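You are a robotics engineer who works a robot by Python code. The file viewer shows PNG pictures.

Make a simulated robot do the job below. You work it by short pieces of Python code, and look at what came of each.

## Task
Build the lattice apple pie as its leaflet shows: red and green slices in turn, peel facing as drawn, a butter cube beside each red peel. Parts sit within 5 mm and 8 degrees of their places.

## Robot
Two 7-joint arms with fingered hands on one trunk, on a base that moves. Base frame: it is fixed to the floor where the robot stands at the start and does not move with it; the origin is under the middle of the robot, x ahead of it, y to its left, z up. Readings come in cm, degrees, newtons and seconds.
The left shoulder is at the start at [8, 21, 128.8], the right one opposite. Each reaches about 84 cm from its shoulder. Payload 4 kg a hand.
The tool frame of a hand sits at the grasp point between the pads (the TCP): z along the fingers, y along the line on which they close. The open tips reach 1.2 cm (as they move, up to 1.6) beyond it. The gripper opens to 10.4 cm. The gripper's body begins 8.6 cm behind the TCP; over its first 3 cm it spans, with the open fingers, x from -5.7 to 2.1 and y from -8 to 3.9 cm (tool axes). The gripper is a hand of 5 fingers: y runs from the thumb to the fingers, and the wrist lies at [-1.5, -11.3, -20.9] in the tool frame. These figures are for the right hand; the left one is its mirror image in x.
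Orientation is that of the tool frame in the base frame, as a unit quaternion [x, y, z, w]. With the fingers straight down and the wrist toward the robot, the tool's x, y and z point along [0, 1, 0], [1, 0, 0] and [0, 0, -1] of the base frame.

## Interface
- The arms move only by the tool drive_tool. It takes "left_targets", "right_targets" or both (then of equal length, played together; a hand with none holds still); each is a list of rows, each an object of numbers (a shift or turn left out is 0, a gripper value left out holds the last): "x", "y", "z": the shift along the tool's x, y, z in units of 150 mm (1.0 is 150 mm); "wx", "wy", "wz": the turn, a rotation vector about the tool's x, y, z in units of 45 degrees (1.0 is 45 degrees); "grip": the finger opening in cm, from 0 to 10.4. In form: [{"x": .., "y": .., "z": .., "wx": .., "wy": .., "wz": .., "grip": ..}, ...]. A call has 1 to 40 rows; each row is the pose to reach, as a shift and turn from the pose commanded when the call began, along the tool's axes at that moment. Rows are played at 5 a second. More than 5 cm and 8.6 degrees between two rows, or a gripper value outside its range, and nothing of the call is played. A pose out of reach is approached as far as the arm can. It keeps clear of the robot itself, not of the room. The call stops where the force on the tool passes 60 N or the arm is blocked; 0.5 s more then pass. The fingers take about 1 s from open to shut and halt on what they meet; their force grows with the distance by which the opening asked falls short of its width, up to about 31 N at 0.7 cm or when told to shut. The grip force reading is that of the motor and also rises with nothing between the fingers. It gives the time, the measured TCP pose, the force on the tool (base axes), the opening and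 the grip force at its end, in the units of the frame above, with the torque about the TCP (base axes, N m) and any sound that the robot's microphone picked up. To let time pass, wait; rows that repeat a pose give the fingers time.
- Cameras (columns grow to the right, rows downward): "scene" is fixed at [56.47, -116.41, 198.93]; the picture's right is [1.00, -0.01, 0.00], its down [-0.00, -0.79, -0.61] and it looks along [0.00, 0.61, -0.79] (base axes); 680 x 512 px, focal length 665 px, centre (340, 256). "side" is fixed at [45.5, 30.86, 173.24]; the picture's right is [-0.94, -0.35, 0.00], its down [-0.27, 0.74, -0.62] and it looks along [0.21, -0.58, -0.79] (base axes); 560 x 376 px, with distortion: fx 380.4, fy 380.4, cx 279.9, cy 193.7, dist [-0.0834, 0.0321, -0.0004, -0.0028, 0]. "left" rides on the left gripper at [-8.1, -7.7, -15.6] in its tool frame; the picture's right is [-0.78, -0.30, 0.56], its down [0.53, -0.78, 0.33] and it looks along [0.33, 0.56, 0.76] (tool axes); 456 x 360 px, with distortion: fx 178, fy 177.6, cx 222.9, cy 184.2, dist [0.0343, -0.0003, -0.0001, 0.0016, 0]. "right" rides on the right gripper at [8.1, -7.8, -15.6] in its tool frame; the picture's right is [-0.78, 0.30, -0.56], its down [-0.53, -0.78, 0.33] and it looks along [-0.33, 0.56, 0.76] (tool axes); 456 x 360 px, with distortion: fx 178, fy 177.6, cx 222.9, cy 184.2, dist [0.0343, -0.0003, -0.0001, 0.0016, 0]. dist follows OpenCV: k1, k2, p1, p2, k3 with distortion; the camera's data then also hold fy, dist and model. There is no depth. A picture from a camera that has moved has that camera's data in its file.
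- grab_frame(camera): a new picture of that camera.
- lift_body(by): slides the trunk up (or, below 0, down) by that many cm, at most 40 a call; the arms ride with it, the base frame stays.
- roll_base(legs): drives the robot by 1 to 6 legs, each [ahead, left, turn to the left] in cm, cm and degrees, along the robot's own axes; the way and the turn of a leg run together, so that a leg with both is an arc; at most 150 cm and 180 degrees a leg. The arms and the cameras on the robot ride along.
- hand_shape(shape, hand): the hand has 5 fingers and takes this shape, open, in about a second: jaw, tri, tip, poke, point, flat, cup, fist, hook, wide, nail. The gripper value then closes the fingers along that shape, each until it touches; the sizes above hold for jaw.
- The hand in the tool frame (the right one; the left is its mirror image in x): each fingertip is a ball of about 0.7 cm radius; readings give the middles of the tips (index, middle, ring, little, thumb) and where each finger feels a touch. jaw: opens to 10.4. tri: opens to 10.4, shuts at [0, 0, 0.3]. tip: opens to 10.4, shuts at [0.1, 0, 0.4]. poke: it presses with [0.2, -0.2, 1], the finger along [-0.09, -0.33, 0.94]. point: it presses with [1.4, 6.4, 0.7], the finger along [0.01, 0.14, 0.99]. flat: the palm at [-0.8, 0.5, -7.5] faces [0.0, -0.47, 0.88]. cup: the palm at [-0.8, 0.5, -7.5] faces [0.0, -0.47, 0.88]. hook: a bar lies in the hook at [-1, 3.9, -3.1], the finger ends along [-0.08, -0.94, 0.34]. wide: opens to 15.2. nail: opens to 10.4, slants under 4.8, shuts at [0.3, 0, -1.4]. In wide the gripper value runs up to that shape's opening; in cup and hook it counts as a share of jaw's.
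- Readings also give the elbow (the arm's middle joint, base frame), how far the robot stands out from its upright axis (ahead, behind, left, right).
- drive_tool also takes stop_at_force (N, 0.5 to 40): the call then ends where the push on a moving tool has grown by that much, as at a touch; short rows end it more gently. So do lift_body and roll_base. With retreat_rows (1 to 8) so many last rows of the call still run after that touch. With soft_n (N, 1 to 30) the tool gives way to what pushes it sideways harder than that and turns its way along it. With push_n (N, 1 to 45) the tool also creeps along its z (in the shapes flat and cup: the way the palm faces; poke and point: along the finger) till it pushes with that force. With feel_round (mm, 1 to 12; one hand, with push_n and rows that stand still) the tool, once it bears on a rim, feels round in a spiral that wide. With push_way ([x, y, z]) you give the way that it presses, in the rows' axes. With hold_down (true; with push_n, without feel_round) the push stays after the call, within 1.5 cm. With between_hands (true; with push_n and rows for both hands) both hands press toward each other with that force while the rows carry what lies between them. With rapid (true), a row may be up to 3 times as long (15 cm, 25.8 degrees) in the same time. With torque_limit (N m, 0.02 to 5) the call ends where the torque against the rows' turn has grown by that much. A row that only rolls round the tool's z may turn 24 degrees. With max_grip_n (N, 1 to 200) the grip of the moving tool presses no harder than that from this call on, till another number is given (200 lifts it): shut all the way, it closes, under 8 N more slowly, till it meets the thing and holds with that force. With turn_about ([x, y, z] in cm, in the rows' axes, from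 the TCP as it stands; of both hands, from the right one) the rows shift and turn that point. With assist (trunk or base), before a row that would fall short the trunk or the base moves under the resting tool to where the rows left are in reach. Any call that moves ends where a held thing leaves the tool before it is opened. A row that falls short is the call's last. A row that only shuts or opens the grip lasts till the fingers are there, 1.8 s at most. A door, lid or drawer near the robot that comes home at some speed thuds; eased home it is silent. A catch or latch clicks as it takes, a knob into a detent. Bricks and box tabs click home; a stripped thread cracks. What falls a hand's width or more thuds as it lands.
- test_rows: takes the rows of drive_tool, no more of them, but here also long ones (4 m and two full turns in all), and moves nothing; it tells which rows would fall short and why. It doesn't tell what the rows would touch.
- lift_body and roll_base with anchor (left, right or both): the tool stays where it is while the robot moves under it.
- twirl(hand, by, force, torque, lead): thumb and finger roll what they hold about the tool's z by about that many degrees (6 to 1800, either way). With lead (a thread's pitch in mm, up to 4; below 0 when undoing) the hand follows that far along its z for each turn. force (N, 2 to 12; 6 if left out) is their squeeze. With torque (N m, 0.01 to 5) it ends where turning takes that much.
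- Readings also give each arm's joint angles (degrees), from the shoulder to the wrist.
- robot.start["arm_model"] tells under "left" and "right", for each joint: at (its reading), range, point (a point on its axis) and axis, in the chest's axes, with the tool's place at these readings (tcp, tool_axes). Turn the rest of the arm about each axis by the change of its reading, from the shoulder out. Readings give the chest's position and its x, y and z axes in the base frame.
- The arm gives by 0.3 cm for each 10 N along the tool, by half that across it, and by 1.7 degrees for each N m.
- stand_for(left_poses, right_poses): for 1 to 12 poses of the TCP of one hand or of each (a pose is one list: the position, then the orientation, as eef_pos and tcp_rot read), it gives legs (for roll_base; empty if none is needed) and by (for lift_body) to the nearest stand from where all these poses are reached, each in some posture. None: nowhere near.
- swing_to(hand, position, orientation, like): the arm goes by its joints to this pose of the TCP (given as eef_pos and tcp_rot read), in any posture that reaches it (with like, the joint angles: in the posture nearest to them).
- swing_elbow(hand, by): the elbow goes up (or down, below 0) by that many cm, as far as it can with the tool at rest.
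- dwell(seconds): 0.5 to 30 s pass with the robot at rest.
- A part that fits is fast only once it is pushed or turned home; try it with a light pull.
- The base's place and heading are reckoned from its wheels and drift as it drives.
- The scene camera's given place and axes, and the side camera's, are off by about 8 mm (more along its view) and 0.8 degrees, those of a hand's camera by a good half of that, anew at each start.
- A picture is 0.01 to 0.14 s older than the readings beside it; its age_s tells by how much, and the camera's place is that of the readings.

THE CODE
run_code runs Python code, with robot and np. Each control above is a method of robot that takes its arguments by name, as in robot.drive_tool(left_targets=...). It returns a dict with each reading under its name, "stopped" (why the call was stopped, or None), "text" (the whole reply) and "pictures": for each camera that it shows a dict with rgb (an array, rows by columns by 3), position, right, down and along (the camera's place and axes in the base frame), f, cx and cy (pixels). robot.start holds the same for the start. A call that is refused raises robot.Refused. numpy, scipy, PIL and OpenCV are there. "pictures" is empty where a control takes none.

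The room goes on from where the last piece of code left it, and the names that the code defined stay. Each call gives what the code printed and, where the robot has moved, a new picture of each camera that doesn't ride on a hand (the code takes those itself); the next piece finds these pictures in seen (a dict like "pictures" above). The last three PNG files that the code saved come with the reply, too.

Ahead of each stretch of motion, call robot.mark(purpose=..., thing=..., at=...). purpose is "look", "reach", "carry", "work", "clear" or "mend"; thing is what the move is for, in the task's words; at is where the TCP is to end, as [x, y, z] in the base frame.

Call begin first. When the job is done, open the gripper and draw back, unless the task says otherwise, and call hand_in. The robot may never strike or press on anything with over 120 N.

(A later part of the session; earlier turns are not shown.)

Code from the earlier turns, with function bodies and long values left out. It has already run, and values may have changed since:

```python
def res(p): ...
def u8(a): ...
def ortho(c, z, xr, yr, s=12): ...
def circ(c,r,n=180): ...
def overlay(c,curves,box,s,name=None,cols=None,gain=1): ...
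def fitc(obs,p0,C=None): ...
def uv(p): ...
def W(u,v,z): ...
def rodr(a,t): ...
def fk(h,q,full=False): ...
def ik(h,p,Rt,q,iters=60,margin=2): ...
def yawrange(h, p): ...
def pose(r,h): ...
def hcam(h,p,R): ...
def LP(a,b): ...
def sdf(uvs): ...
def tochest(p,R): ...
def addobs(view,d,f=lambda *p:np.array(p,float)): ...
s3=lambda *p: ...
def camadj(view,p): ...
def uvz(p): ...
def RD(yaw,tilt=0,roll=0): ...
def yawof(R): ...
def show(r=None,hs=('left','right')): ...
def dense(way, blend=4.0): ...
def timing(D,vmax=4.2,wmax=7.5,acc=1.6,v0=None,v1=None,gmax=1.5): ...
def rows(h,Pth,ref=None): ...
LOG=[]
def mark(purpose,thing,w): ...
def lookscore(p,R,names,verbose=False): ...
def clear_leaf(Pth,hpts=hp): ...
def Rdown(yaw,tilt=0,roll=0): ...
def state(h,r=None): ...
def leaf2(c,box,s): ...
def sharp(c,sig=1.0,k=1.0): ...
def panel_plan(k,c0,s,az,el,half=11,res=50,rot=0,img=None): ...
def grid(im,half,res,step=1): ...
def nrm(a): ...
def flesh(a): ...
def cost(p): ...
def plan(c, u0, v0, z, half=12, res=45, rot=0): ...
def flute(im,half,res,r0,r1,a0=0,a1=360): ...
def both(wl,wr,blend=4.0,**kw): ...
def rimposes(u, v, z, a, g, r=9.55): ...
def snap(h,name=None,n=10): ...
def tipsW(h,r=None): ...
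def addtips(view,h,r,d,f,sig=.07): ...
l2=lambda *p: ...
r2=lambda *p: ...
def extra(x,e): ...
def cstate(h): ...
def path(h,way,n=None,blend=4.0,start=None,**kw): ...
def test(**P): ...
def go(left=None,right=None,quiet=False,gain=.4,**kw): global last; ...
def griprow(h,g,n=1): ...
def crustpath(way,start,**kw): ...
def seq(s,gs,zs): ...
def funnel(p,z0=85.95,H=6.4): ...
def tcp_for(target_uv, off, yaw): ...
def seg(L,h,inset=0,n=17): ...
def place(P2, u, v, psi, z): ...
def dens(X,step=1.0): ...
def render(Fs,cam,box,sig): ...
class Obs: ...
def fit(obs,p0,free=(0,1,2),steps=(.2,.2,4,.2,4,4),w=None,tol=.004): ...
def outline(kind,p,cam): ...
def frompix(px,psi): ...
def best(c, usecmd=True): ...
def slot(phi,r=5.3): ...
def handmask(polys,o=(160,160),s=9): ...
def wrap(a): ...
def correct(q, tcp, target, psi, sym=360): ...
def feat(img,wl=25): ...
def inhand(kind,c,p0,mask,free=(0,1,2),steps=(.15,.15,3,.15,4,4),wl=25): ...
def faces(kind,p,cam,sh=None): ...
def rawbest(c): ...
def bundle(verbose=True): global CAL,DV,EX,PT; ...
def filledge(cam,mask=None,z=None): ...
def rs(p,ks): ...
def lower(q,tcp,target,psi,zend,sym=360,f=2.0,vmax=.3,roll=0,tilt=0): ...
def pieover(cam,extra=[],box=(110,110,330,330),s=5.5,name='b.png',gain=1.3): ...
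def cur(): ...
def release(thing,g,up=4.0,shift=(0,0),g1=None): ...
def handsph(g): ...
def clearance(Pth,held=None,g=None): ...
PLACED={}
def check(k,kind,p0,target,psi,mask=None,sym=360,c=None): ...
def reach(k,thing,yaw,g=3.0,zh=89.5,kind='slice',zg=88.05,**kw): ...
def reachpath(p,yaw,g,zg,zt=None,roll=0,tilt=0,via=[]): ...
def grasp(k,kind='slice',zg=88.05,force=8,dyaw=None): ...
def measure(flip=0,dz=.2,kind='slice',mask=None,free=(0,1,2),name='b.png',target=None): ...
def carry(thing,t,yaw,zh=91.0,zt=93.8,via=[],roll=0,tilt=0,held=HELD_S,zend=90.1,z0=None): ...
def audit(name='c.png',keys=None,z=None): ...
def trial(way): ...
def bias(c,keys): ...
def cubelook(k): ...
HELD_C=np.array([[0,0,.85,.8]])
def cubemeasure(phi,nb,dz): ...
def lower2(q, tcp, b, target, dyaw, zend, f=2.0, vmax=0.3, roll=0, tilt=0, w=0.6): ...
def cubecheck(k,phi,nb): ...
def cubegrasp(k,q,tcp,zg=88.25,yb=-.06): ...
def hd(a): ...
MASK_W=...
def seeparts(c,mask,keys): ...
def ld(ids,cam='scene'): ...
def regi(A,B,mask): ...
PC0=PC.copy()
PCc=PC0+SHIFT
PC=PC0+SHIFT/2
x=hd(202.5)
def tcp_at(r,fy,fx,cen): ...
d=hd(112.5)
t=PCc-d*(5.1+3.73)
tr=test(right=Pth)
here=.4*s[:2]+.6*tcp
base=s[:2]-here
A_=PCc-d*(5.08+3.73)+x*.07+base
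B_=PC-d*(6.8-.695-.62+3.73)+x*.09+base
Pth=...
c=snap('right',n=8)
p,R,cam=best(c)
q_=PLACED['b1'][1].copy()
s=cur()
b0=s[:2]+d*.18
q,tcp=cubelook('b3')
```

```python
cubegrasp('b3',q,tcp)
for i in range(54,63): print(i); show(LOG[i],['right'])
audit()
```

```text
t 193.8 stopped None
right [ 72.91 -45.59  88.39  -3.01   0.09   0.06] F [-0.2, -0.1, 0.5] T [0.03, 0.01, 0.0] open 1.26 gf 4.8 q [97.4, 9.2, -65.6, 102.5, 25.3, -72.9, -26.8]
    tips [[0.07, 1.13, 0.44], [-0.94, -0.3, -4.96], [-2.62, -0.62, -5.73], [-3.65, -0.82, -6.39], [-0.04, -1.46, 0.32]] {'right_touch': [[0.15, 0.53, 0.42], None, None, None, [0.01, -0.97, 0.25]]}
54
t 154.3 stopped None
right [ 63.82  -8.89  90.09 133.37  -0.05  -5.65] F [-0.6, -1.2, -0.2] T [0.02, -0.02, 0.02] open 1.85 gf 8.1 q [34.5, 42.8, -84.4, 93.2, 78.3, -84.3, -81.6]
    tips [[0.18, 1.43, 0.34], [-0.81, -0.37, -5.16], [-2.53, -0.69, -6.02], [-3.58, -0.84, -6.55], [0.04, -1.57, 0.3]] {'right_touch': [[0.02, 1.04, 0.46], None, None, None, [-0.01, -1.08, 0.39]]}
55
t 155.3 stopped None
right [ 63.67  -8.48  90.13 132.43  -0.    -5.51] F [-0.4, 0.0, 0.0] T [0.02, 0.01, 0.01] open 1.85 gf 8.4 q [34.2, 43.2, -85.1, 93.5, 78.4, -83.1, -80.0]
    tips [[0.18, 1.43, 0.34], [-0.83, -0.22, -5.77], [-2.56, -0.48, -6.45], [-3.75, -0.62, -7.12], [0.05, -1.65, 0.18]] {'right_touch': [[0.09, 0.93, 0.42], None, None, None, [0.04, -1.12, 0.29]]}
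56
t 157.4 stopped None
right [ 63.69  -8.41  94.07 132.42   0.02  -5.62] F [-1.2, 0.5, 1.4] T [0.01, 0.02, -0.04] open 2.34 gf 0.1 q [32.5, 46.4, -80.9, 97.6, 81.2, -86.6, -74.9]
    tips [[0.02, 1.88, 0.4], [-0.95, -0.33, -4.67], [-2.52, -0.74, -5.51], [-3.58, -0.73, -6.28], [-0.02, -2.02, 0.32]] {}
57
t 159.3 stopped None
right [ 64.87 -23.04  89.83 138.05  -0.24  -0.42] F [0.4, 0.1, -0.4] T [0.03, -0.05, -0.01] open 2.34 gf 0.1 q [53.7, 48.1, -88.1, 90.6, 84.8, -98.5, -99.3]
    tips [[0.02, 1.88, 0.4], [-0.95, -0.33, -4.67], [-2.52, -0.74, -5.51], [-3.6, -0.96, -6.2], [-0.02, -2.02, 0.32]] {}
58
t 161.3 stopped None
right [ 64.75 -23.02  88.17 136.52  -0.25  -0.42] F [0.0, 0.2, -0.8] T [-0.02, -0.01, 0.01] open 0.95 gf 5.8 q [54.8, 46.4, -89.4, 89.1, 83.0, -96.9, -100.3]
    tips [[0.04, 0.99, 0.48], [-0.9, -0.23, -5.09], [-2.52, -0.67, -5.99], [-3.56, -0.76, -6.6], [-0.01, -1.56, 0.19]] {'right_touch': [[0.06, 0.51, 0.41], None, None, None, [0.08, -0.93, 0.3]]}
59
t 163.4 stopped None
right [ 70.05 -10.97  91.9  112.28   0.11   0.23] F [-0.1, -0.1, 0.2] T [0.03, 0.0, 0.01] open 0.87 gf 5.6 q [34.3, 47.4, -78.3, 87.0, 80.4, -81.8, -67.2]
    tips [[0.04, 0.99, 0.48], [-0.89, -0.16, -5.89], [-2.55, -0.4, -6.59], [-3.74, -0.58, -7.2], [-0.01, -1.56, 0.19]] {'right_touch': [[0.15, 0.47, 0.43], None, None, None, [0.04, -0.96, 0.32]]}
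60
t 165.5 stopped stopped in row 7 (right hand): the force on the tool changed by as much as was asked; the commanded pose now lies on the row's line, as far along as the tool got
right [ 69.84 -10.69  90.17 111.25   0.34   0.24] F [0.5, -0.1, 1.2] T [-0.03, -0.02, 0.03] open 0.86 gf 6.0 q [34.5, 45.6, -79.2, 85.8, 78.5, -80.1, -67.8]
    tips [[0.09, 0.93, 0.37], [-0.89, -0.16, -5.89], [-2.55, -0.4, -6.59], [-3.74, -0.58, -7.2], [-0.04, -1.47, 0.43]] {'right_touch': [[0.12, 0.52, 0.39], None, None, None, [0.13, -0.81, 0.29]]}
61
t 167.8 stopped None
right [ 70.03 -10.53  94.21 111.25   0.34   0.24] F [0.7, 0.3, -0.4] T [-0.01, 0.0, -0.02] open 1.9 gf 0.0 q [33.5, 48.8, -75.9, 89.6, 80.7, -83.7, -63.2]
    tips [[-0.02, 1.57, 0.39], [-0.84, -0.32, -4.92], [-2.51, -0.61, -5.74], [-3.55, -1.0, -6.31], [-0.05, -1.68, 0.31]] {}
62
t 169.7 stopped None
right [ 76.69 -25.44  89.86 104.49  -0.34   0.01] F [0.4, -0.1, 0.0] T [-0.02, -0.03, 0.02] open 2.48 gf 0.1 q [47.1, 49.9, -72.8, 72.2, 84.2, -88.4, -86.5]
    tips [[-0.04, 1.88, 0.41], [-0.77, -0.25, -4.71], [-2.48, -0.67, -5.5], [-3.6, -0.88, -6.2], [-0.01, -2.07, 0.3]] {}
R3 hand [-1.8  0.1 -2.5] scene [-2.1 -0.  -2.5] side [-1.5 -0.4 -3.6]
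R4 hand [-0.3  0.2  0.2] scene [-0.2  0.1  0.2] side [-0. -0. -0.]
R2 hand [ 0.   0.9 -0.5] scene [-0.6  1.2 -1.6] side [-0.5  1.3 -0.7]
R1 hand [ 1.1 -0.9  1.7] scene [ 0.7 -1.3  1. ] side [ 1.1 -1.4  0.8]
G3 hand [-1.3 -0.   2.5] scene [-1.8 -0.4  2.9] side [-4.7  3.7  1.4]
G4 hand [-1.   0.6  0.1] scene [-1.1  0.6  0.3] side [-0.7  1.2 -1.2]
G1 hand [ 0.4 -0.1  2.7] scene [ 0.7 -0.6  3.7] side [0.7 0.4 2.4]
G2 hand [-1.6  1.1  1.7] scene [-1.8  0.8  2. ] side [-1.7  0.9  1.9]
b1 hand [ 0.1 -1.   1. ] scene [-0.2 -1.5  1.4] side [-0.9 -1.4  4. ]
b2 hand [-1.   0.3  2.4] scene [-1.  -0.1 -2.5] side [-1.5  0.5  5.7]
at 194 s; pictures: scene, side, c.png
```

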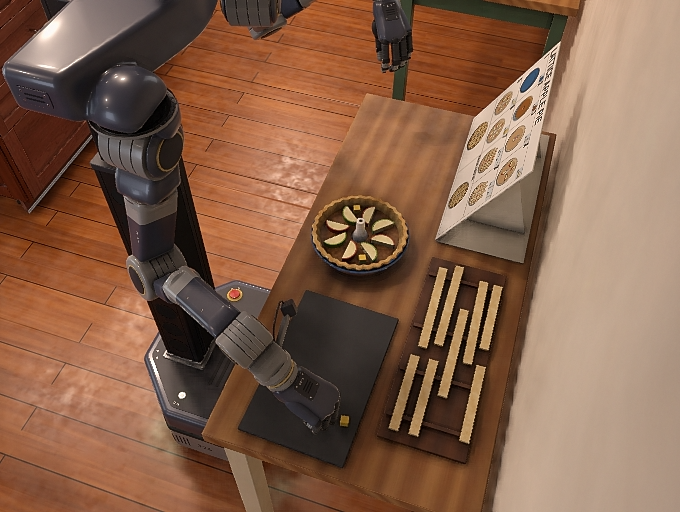

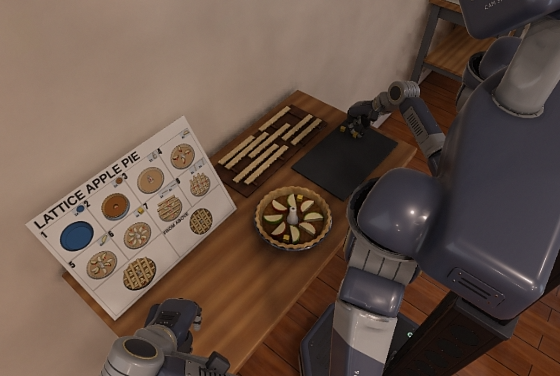

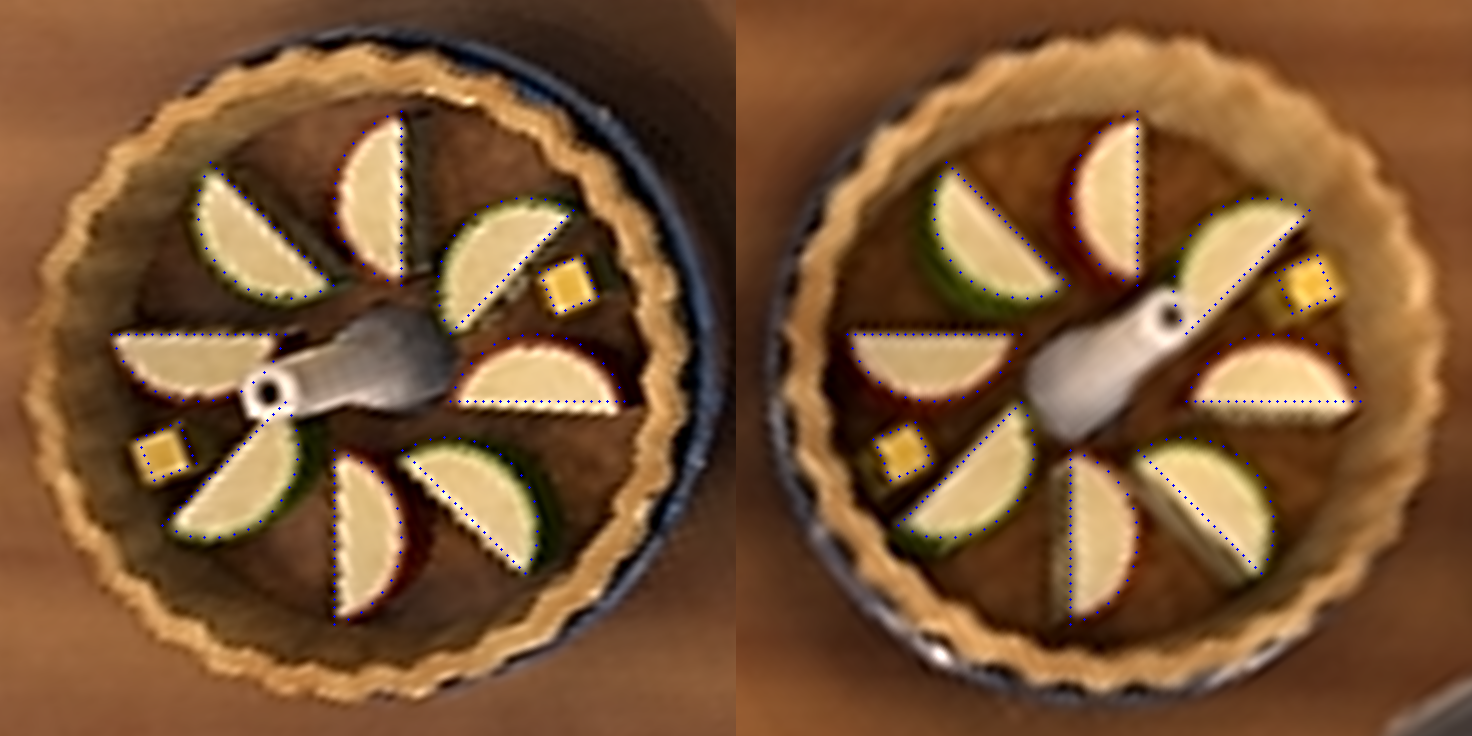

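```python
t=slot(292.5,6.58)
carry('butter cube',t,22.5,zt=94.0,z0=92.5,zh=91.9,held=HELD_C,zend=90.4)
q,tcp,b=cubemeasure(292.5,['R1','G1'],.2)
print(b,t)
```

```text
rows 14 clearance [2.27 0.87]
t 198.2 stopped None
right [61.41 -7.18 91.64 22.31  0.08 -0.08] F [0.3, 0.0, 0.7] T [0.01, -0.01, -0.02] open 1.18 gf 4.8 q [29.5, -28.3, -63.0, 121.3, -26.4, -68.8, 0.7]
    tips [[0.07, 1.13, 0.44], [-0.78, -0.25, -5.62], [-2.52, -0.45, -6.45], [-3.63, -0.5, -6.93], [-0.01, -1.47, 0.31]] {'right_touch': [[0.1, 0.49, 0.46], None, None, None, [0.02, -0.97, 0.35]]}
in hand [61.33 -7.15 22.84 91.54] [61.32 -7.13 23.05 91.54] tcp [61.41 -7.18 91.74 22.28] cmd [61.42 -7.16 91.8  22.42  0.03 -0.03] off (tool x,y) [ 0.07 -0.06] 0.7
bias mm [[-0.1, 1.5], [0.1, 0.1]]
[0.   0.08] [61.43 -7.16]
at 198 s; pictures: scene, side, b.png
```

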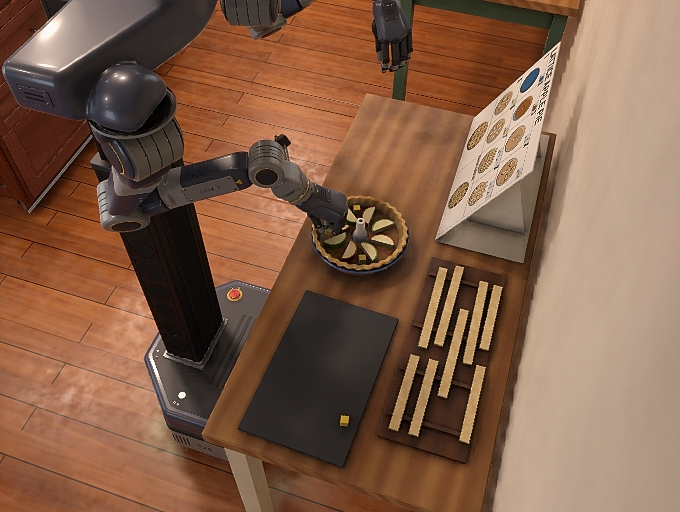

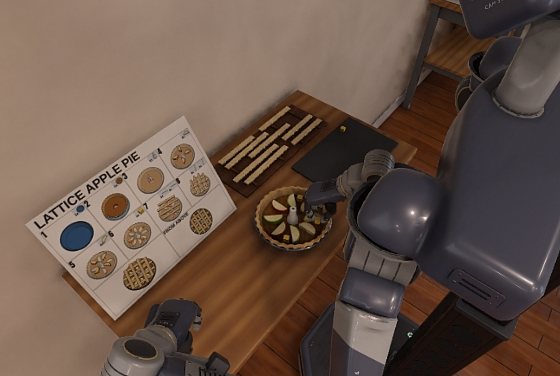

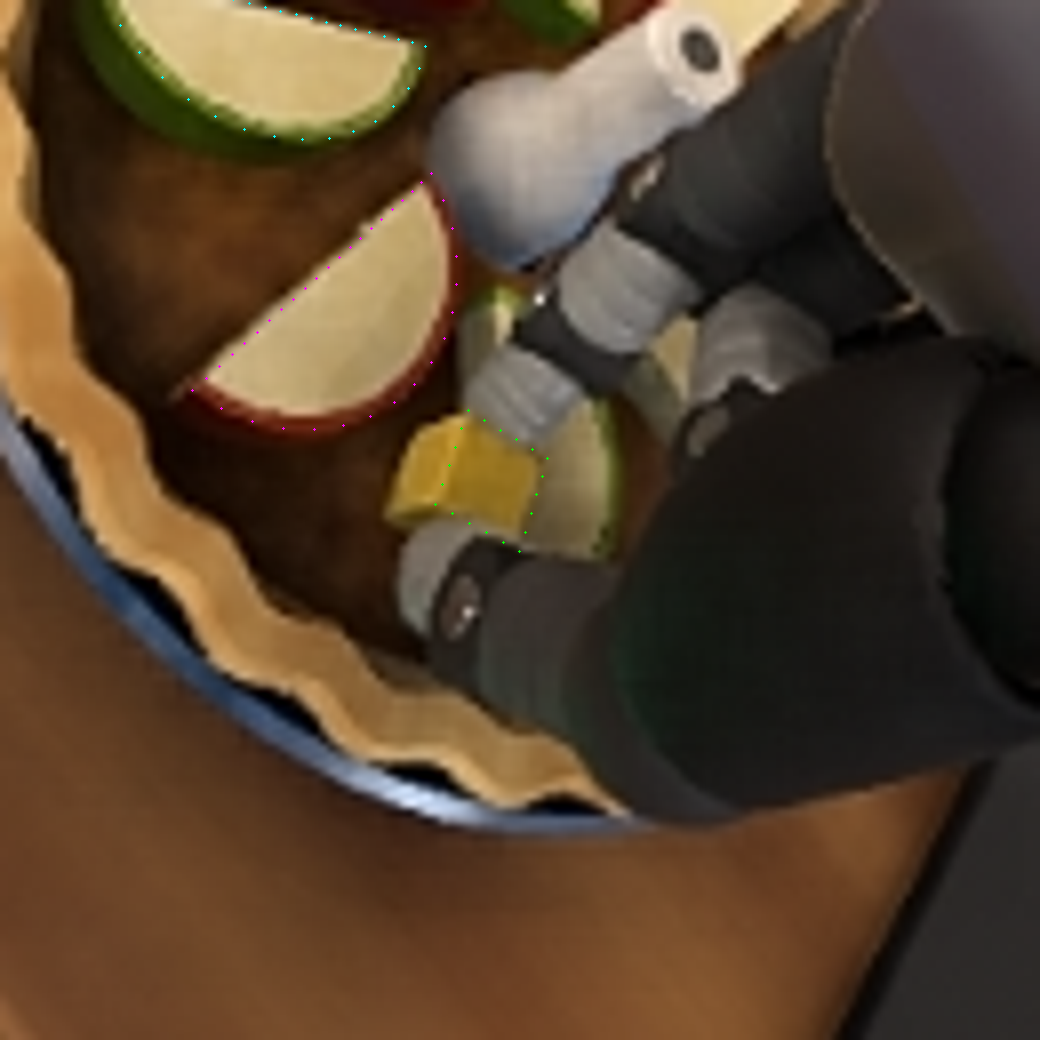

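```python
a=np.radians(tcp[3]); q2=q.copy(); q2[:2]=tcp[:2]-.13*hd(tcp[3])+.07*hd(tcp[3]+90)
r=lower2(q2,tcp,b,slot(292.5,6.75),0.0,90.3,f=2.5)
q,tcp,b=cubemeasure(292.5,['R1','G1'],.2)
print(slot(292.5,6.8),'r of tcp',np.linalg.norm(tcp[:2]-b-PC))
```

```text
correction [ 0.01 -0.02] 0.0
t 199.7 stopped None
right [61.43 -7.13 90.29 22.31 -0.08 -0.08] F [-0.1, 0.3, 0.5] T [-0.01, 0.05, -0.02] open 1.06 gf 5.2 q [28.7, -29.7, -60.4, 119.2, -26.0, -65.0, -0.1]
    tips [[0.16, 1.08, 0.39], [-0.78, -0.25, -5.62], [-2.52, -0.45, -6.45], [-3.63, -0.5, -6.93], [0.1, -1.37, 0.23]] {'right_touch': [[0.07, 0.62, 0.46], None, None, None, [0.08, -0.8, 0.26]]}
in hand [61.37 -6.92 20.1  90.09] [61.39 -6.95 25.68 90.09] tcp [61.44 -7.1  90.29 22.3 ] cmd [61.43 -7.16 90.3  22.38 -0.03 -0.03] off (tool x,y) [0.17 0.01] 0.6
bias mm [[0.6, 1.3], [1.0, -0.1]]
[61.23 -7.24] r of tcp 6.651414746501517
at 200 s; pictures: scene, side, b.png
```

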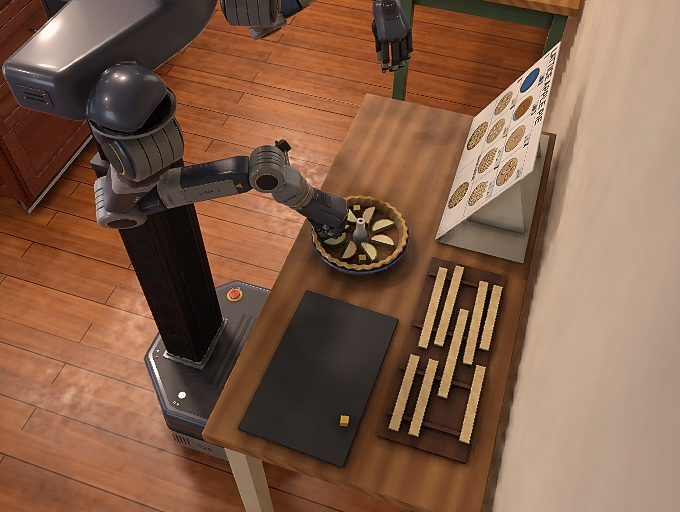

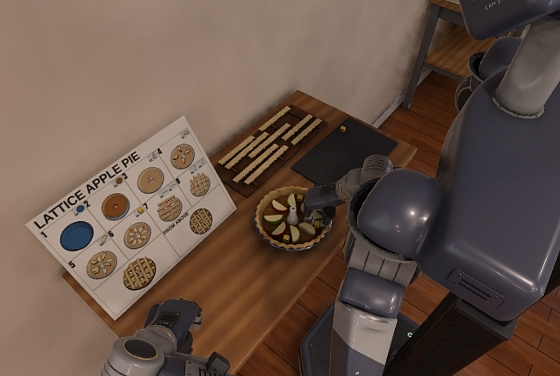

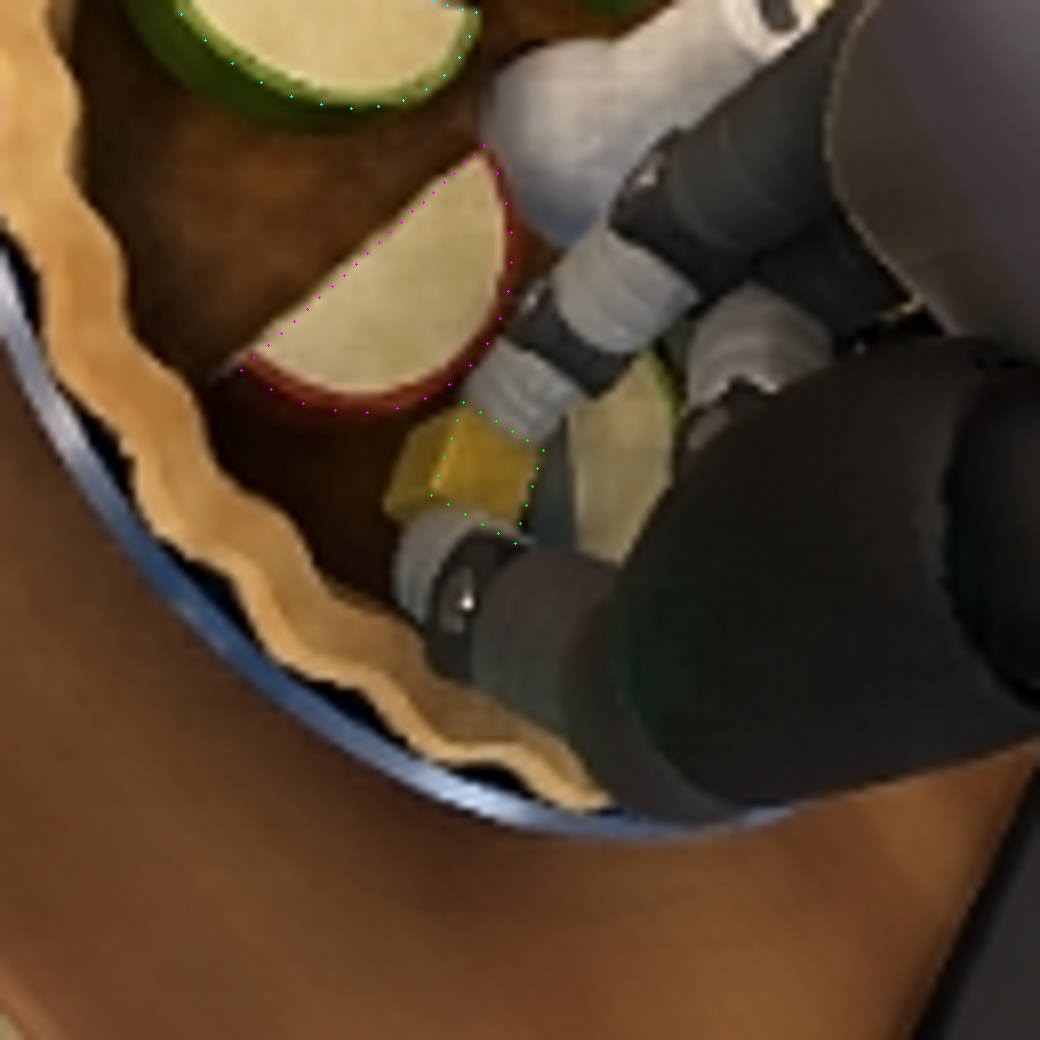

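```python
s=cur(); e=s.copy(); e[:2]+=-.15*hd(112.5)-.08*hd(22.5); e[2]=90.33; e[4:6]=0
r=go(right=np.array([np.r_[e,0],np.r_[e,0]]))
r=release('butter cube',1.7,up=4.0)
c=cubecheck('b3',292.5,['R1','G1','R2'])
```

```text
t 200.5 stopped None
right [61.49 -7.19 90.3  22.31 -0.08 -0.08] F [0.9, 0.0, -0.2] T [-0.01, 0.02, 0.01] open 1.06 gf 5.0 q [28.5, -29.7, -59.9, 119.4, -25.7, -65.0, -0.4]
    tips [[0.16, 1.08, 0.39], [-0.78, -0.25, -5.62], [-2.52, -0.45, -6.45], [-3.63, -0.5, -6.93], [0.1, -1.37, 0.23]] {'right_touch': [[0.08, 0.64, 0.44], None, None, None, [0.11, -0.85, 0.26]]}
t 202.6 stopped None
right [61.42 -7.37 94.37 22.31 -0.08 -0.08] F [0.1, -1.6, -0.4] T [-0.04, -0.03, 0.01] open 1.52 gf 0.0 q [33.4, -26.8, -69.6, 124.7, -27.5, -75.1, 0.6]
    tips [[0.02, 1.52, 0.4], [-0.82, -0.62, -5.09], [-2.47, -0.53, -5.8], [-3.61, -0.86, -6.41], [0.05, -1.5, 0.31]] {}
bias mm [[1.1, 0.3], [1.1, 0.3], [1.5, 0.9]]
b3 error mm [2. 2.] deg [np.float64(0.2), np.float64(-2.4)]
at 203 s; pictures: scene, side, b.png
```

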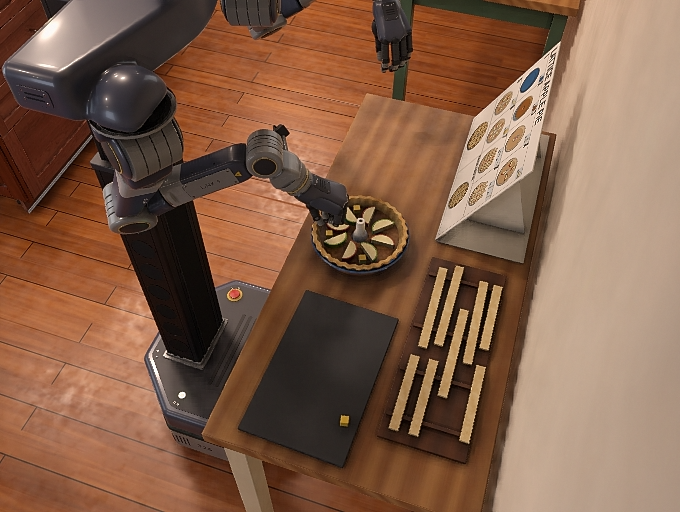

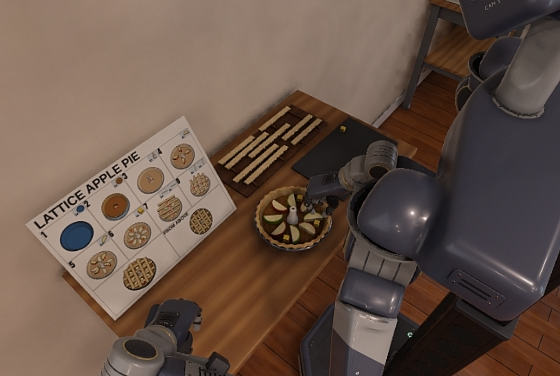

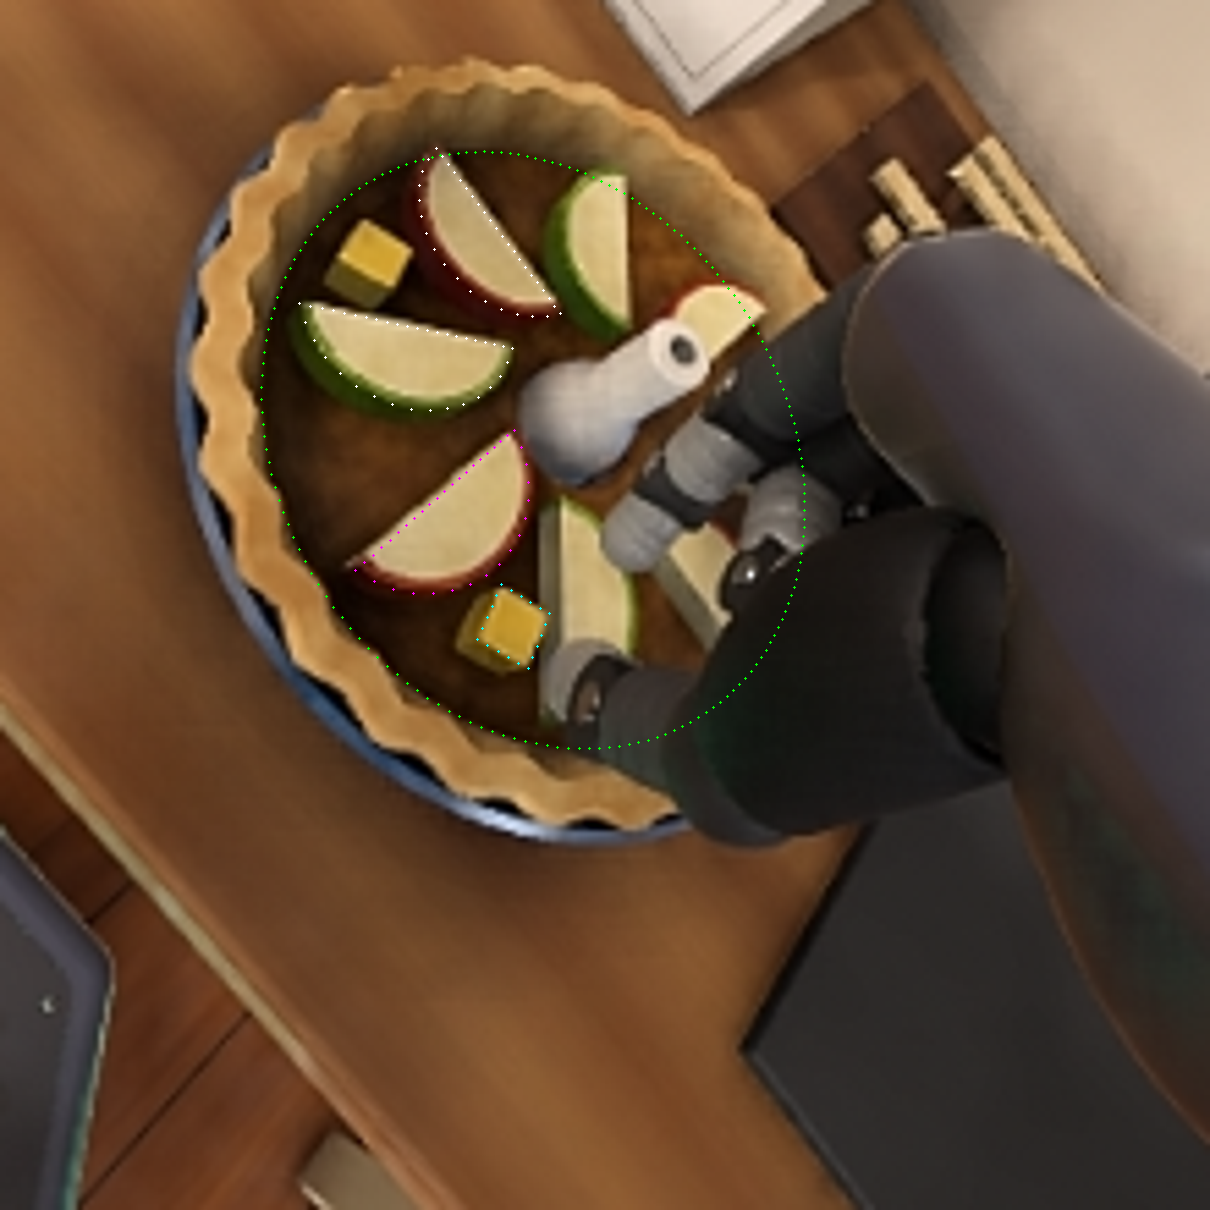

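```python
audit(keys=['b3','R1','G2','R3','b1','b2'])
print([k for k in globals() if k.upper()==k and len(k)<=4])
print(PC0,PCc,PC)
```

```text
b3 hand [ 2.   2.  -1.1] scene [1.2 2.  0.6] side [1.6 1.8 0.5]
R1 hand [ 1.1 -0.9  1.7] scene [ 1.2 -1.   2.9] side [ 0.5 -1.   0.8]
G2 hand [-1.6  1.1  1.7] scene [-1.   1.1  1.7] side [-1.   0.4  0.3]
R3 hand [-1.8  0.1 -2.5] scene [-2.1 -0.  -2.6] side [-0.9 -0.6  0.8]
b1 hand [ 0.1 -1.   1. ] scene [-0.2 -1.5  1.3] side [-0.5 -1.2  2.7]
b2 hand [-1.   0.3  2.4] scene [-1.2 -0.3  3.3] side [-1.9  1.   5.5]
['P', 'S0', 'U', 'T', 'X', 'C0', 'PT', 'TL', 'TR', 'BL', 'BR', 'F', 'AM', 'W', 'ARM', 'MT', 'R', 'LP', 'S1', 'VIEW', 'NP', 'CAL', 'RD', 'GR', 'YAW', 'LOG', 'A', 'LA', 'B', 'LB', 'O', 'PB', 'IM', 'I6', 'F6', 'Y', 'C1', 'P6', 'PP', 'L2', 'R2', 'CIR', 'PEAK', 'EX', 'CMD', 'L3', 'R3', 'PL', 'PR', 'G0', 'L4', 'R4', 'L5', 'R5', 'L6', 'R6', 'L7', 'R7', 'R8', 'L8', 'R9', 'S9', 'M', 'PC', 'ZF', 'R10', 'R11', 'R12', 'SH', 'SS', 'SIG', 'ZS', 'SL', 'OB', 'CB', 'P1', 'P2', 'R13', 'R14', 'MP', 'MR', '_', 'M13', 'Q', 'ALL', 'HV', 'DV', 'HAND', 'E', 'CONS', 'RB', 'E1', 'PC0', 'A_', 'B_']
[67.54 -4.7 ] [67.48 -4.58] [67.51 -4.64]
at 203 s; pictures: c.png
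```

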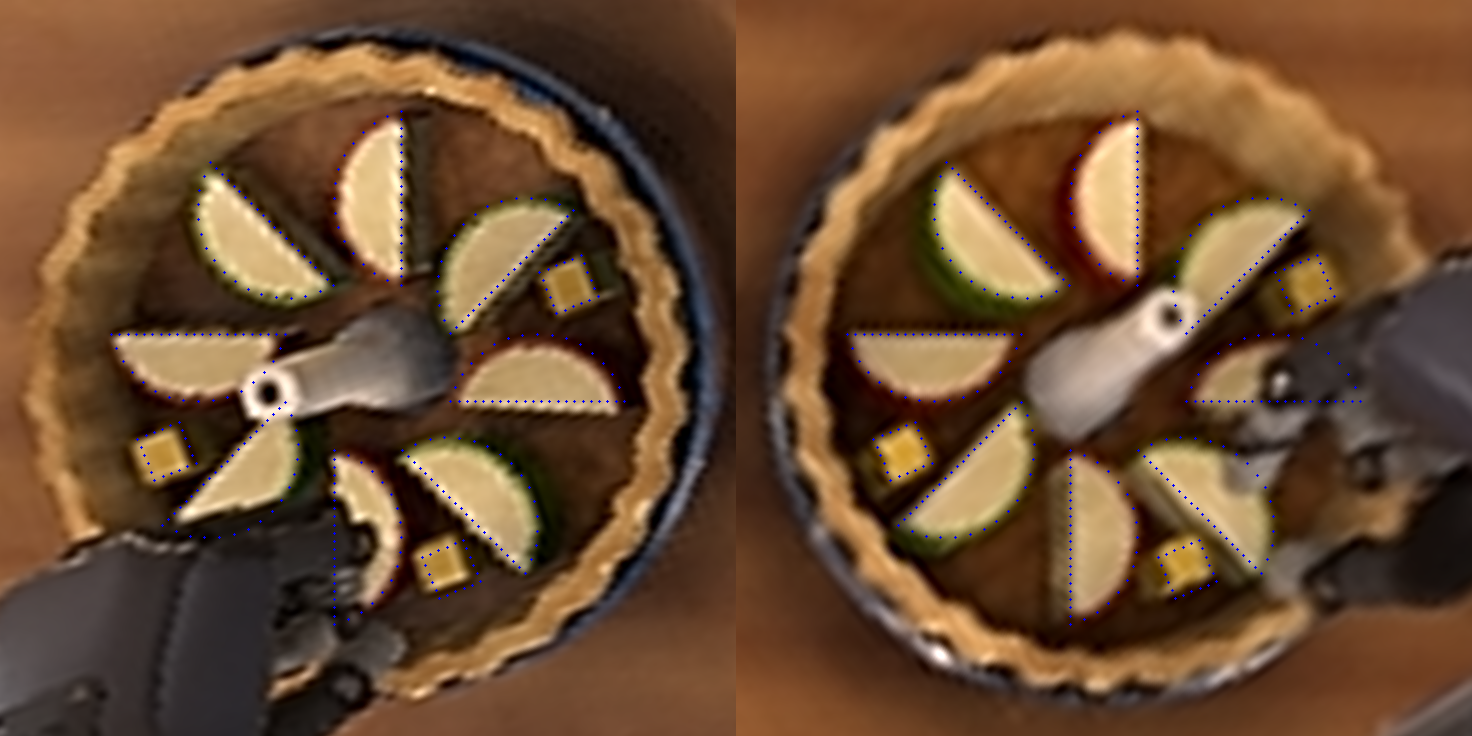

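```python
q_=PLACED['b3'][1].copy(); q_[:2]+=[-.04,0]; PLACED['b3']=('cube',q_,np.r_[slot(292.5,6.8),292.5,q_[3]])
reach('b4','butter cube',12.4,g=2.4,zh=89.9,zg=88.25)
q,tcp=cubelook('b4')
```

```text
rows 13 clearance [3.45 2.26]
t 206.0 stopped None
right [ 77.69 -45.09  89.76  12.5   -0.08   0.09] F [0.3, -0.7, 0.2] T [-0.02, 0.02, 0.02] open 2.08 gf 0.1 q [57.6, 17.7, -27.3, 92.5, 32.3, -79.4, -39.5]
    tips [[-0.01, 1.82, 0.46], [-0.91, -0.38, -4.68], [-2.54, -0.75, -5.61], [-3.64, -0.89, -6.14], [-0.01, -1.95, 0.32]] {}
seen [array([ 77.69, -45.18,  10.92,  88.1 ]), array([ 77.7 , -45.18,  11.58,  88.1 ])] known [ 77.6  -45.07  12.35  88.1 ] tcp [ 77.74 -45.08  89.8   12.5 ]
at 206 s; pictures: scene, side, a.png
```

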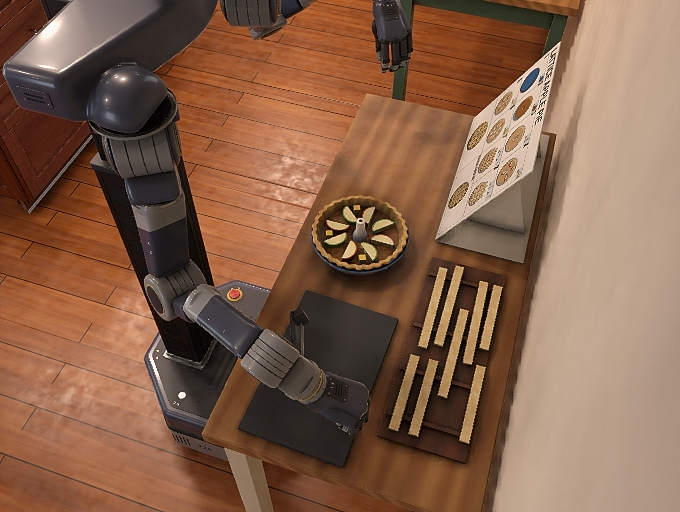

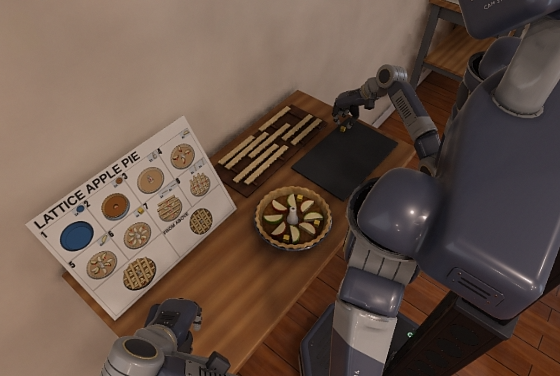

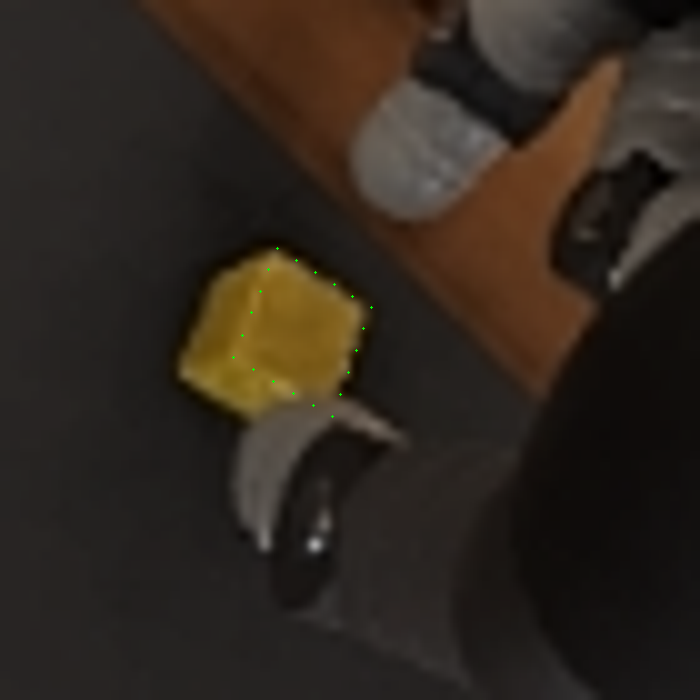

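```python
cubegrasp('b4',q,tcp)
t=slot(112.5,6.42)
carry('butter cube',t,22.5,zt=94.2,z0=92.5,zh=91.9,held=HELD_C,zend=90.35)
q,tcp,b=cubemeasure(112.5,['G4','R2'],.1)
print(b,t)
```

```text
t 207.9 stopped None
right [ 77.64 -45.07  88.25  11.69  -0.09  -0.08] F [0.9, 0.2, 0.3] T [0.0, 0.03, 0.02] open 0.9 gf 5.3 q [57.5, 16.3, -27.3, 90.9, 31.5, -76.8, -40.4]
    tips [[0.05, 0.99, 0.39], [-0.92, -0.28, -5.09], [-2.45, -0.72, -5.85], [-3.61, -0.79, -6.51], [0.01, -1.54, 0.35]] {'right_touch': [[0.06, 0.49, 0.4], None, None, None, [0.05, -0.89, 0.33]]}
rows 15 clearance [2.12 0.82]
t 212.0 stopped None
right [73.45 -2.19 91.9  22.47 -0.32 -0.01] F [-0.1, -0.4, 0.1] T [-0.01, 0.01, -0.02] open 0.58 gf 4.9 q [3.8, 21.9, -55.4, 99.1, -0.9, -79.2, 32.3]
    tips [[0.18, 0.94, 0.5], [-0.93, -0.21, -5.6], [-2.45, -0.61, -6.35], [-3.71, -0.66, -6.88], [0.05, -1.32, 0.22]] {'right_touch': [[0.21, 0.42, 0.47], None, None, None, [0.01, -0.94, 0.2]]}
in hand [73.35 -2.22 23.8  91.75] [73.28 -2.23 21.79 91.75] tcp [73.47 -2.13 91.85 22.51] cmd [73.45 -2.18 91.9  22.49 -0.13 -0.  ] off (tool x,y) [-0.03 -0.18] 0.3
bias mm [[-0.3, 0.9], [-0.6, 1.7]]
[-0.05  0.13] [73.44 -2.18]
at 212 s; pictures: scene, side, b.png
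```

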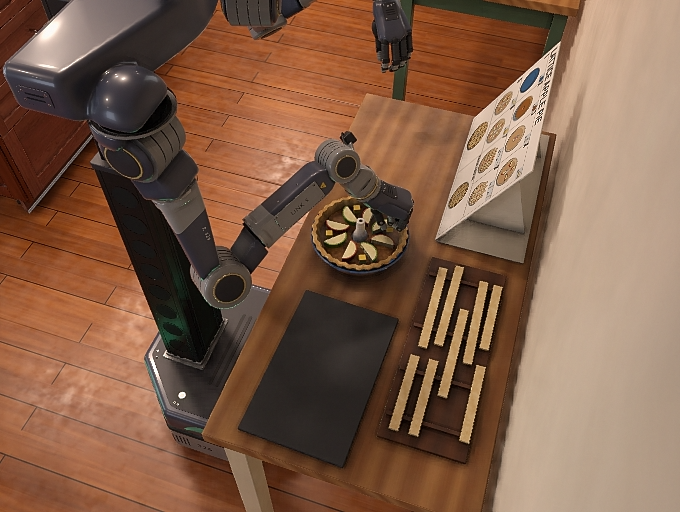

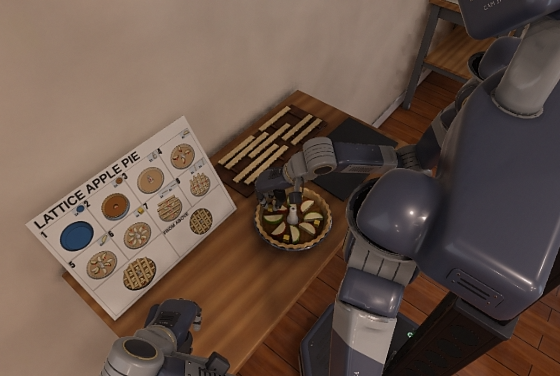

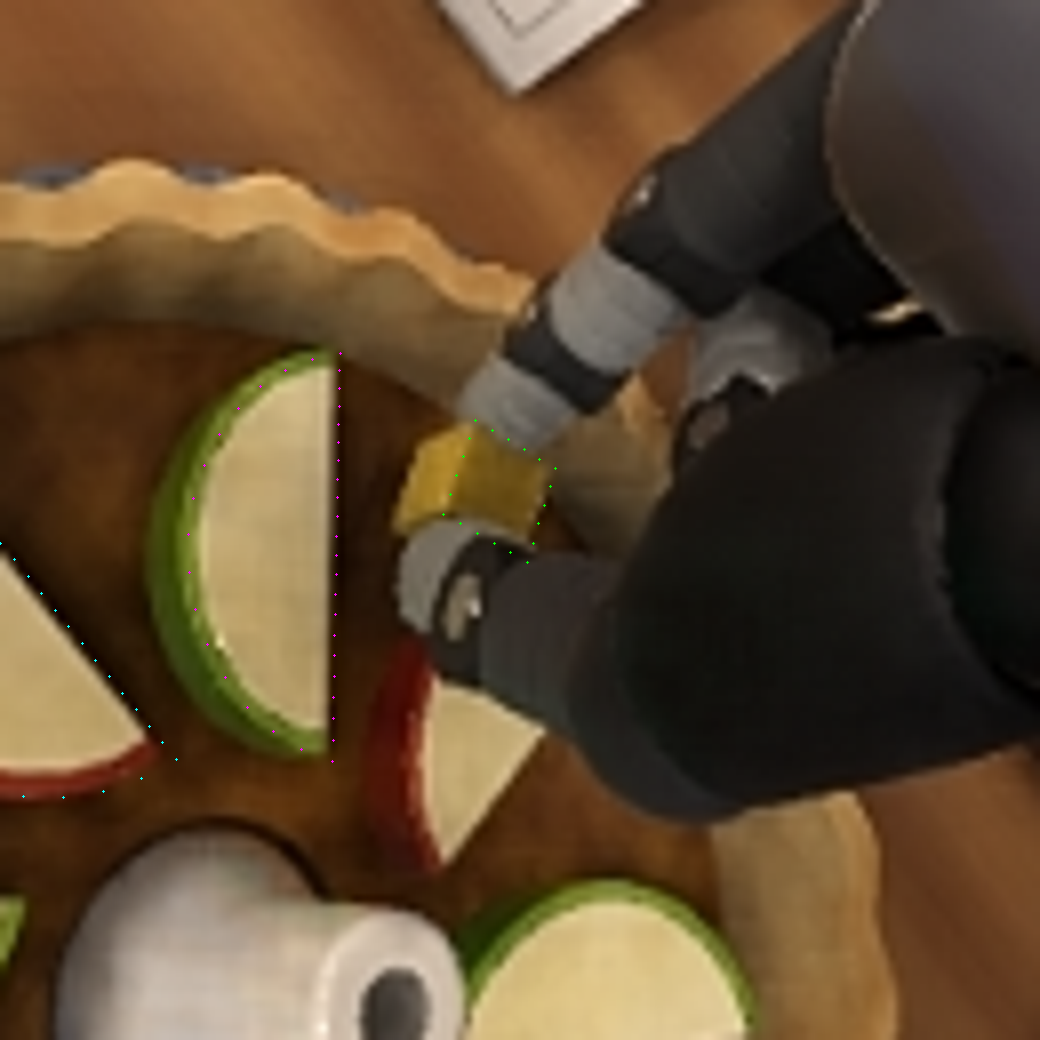

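```python
q2=q.copy(); q2[:2]=tcp[:2]-.2*hd(tcp[3])+.03*hd(tcp[3]+90)
r=lower2(q2,tcp,b,PCc+6.35*hd(22.5),0.0,90.3,f=2.5)
q,tcp,b=cubemeasure(112.5,['G4','R2'],.1)
print(slot(112.5,6.8),'r of tcp',np.linalg.norm(tcp[:2]-b-PCc),'cube',(q[:2]-b-PCc)@hd(22.5),(q[:2]-b-PC)@hd(112.5))
```

```text
correction [0.06 0.13] 0.0
t 213.7 stopped None
right [73.52 -1.94 90.33 22.47 -0.08  0.08] F [0.2, -0.4, 0.2] T [0.01, -0.01, -0.01] open 0.72 gf 4.5 q [3.7, 20.7, -55.7, 96.9, -2.0, -76.5, 32.6]
    tips [[0.12, 0.96, 0.31], [-0.93, -0.21, -5.6], [-2.46, -0.55, -6.4], [-3.71, -0.66, -6.88], [-0.05, -1.51, 0.32]] {'right_touch': [[0.11, 0.55, 0.37], None, None, None, [0.05, -0.93, 0.26]]}
in hand [73.36 -2.04 24.69 90.2 ] [73.44 -2.   18.72 90.2 ] tcp [73.54 -1.97 90.3  22.47] cmd [73.51 -2.01 90.31 22.48 -0.03  0.03] off (tool x,y) [ 0.01 -0.15] -0.8
bias mm [[0.3, -0.1], [-0.1, 0.5]]
[73.79 -2.04] r of tcp 6.580568294490983 cube 6.42946432735131 0.1526376789623167
at 214 s; pictures: scene, side, b.png
```

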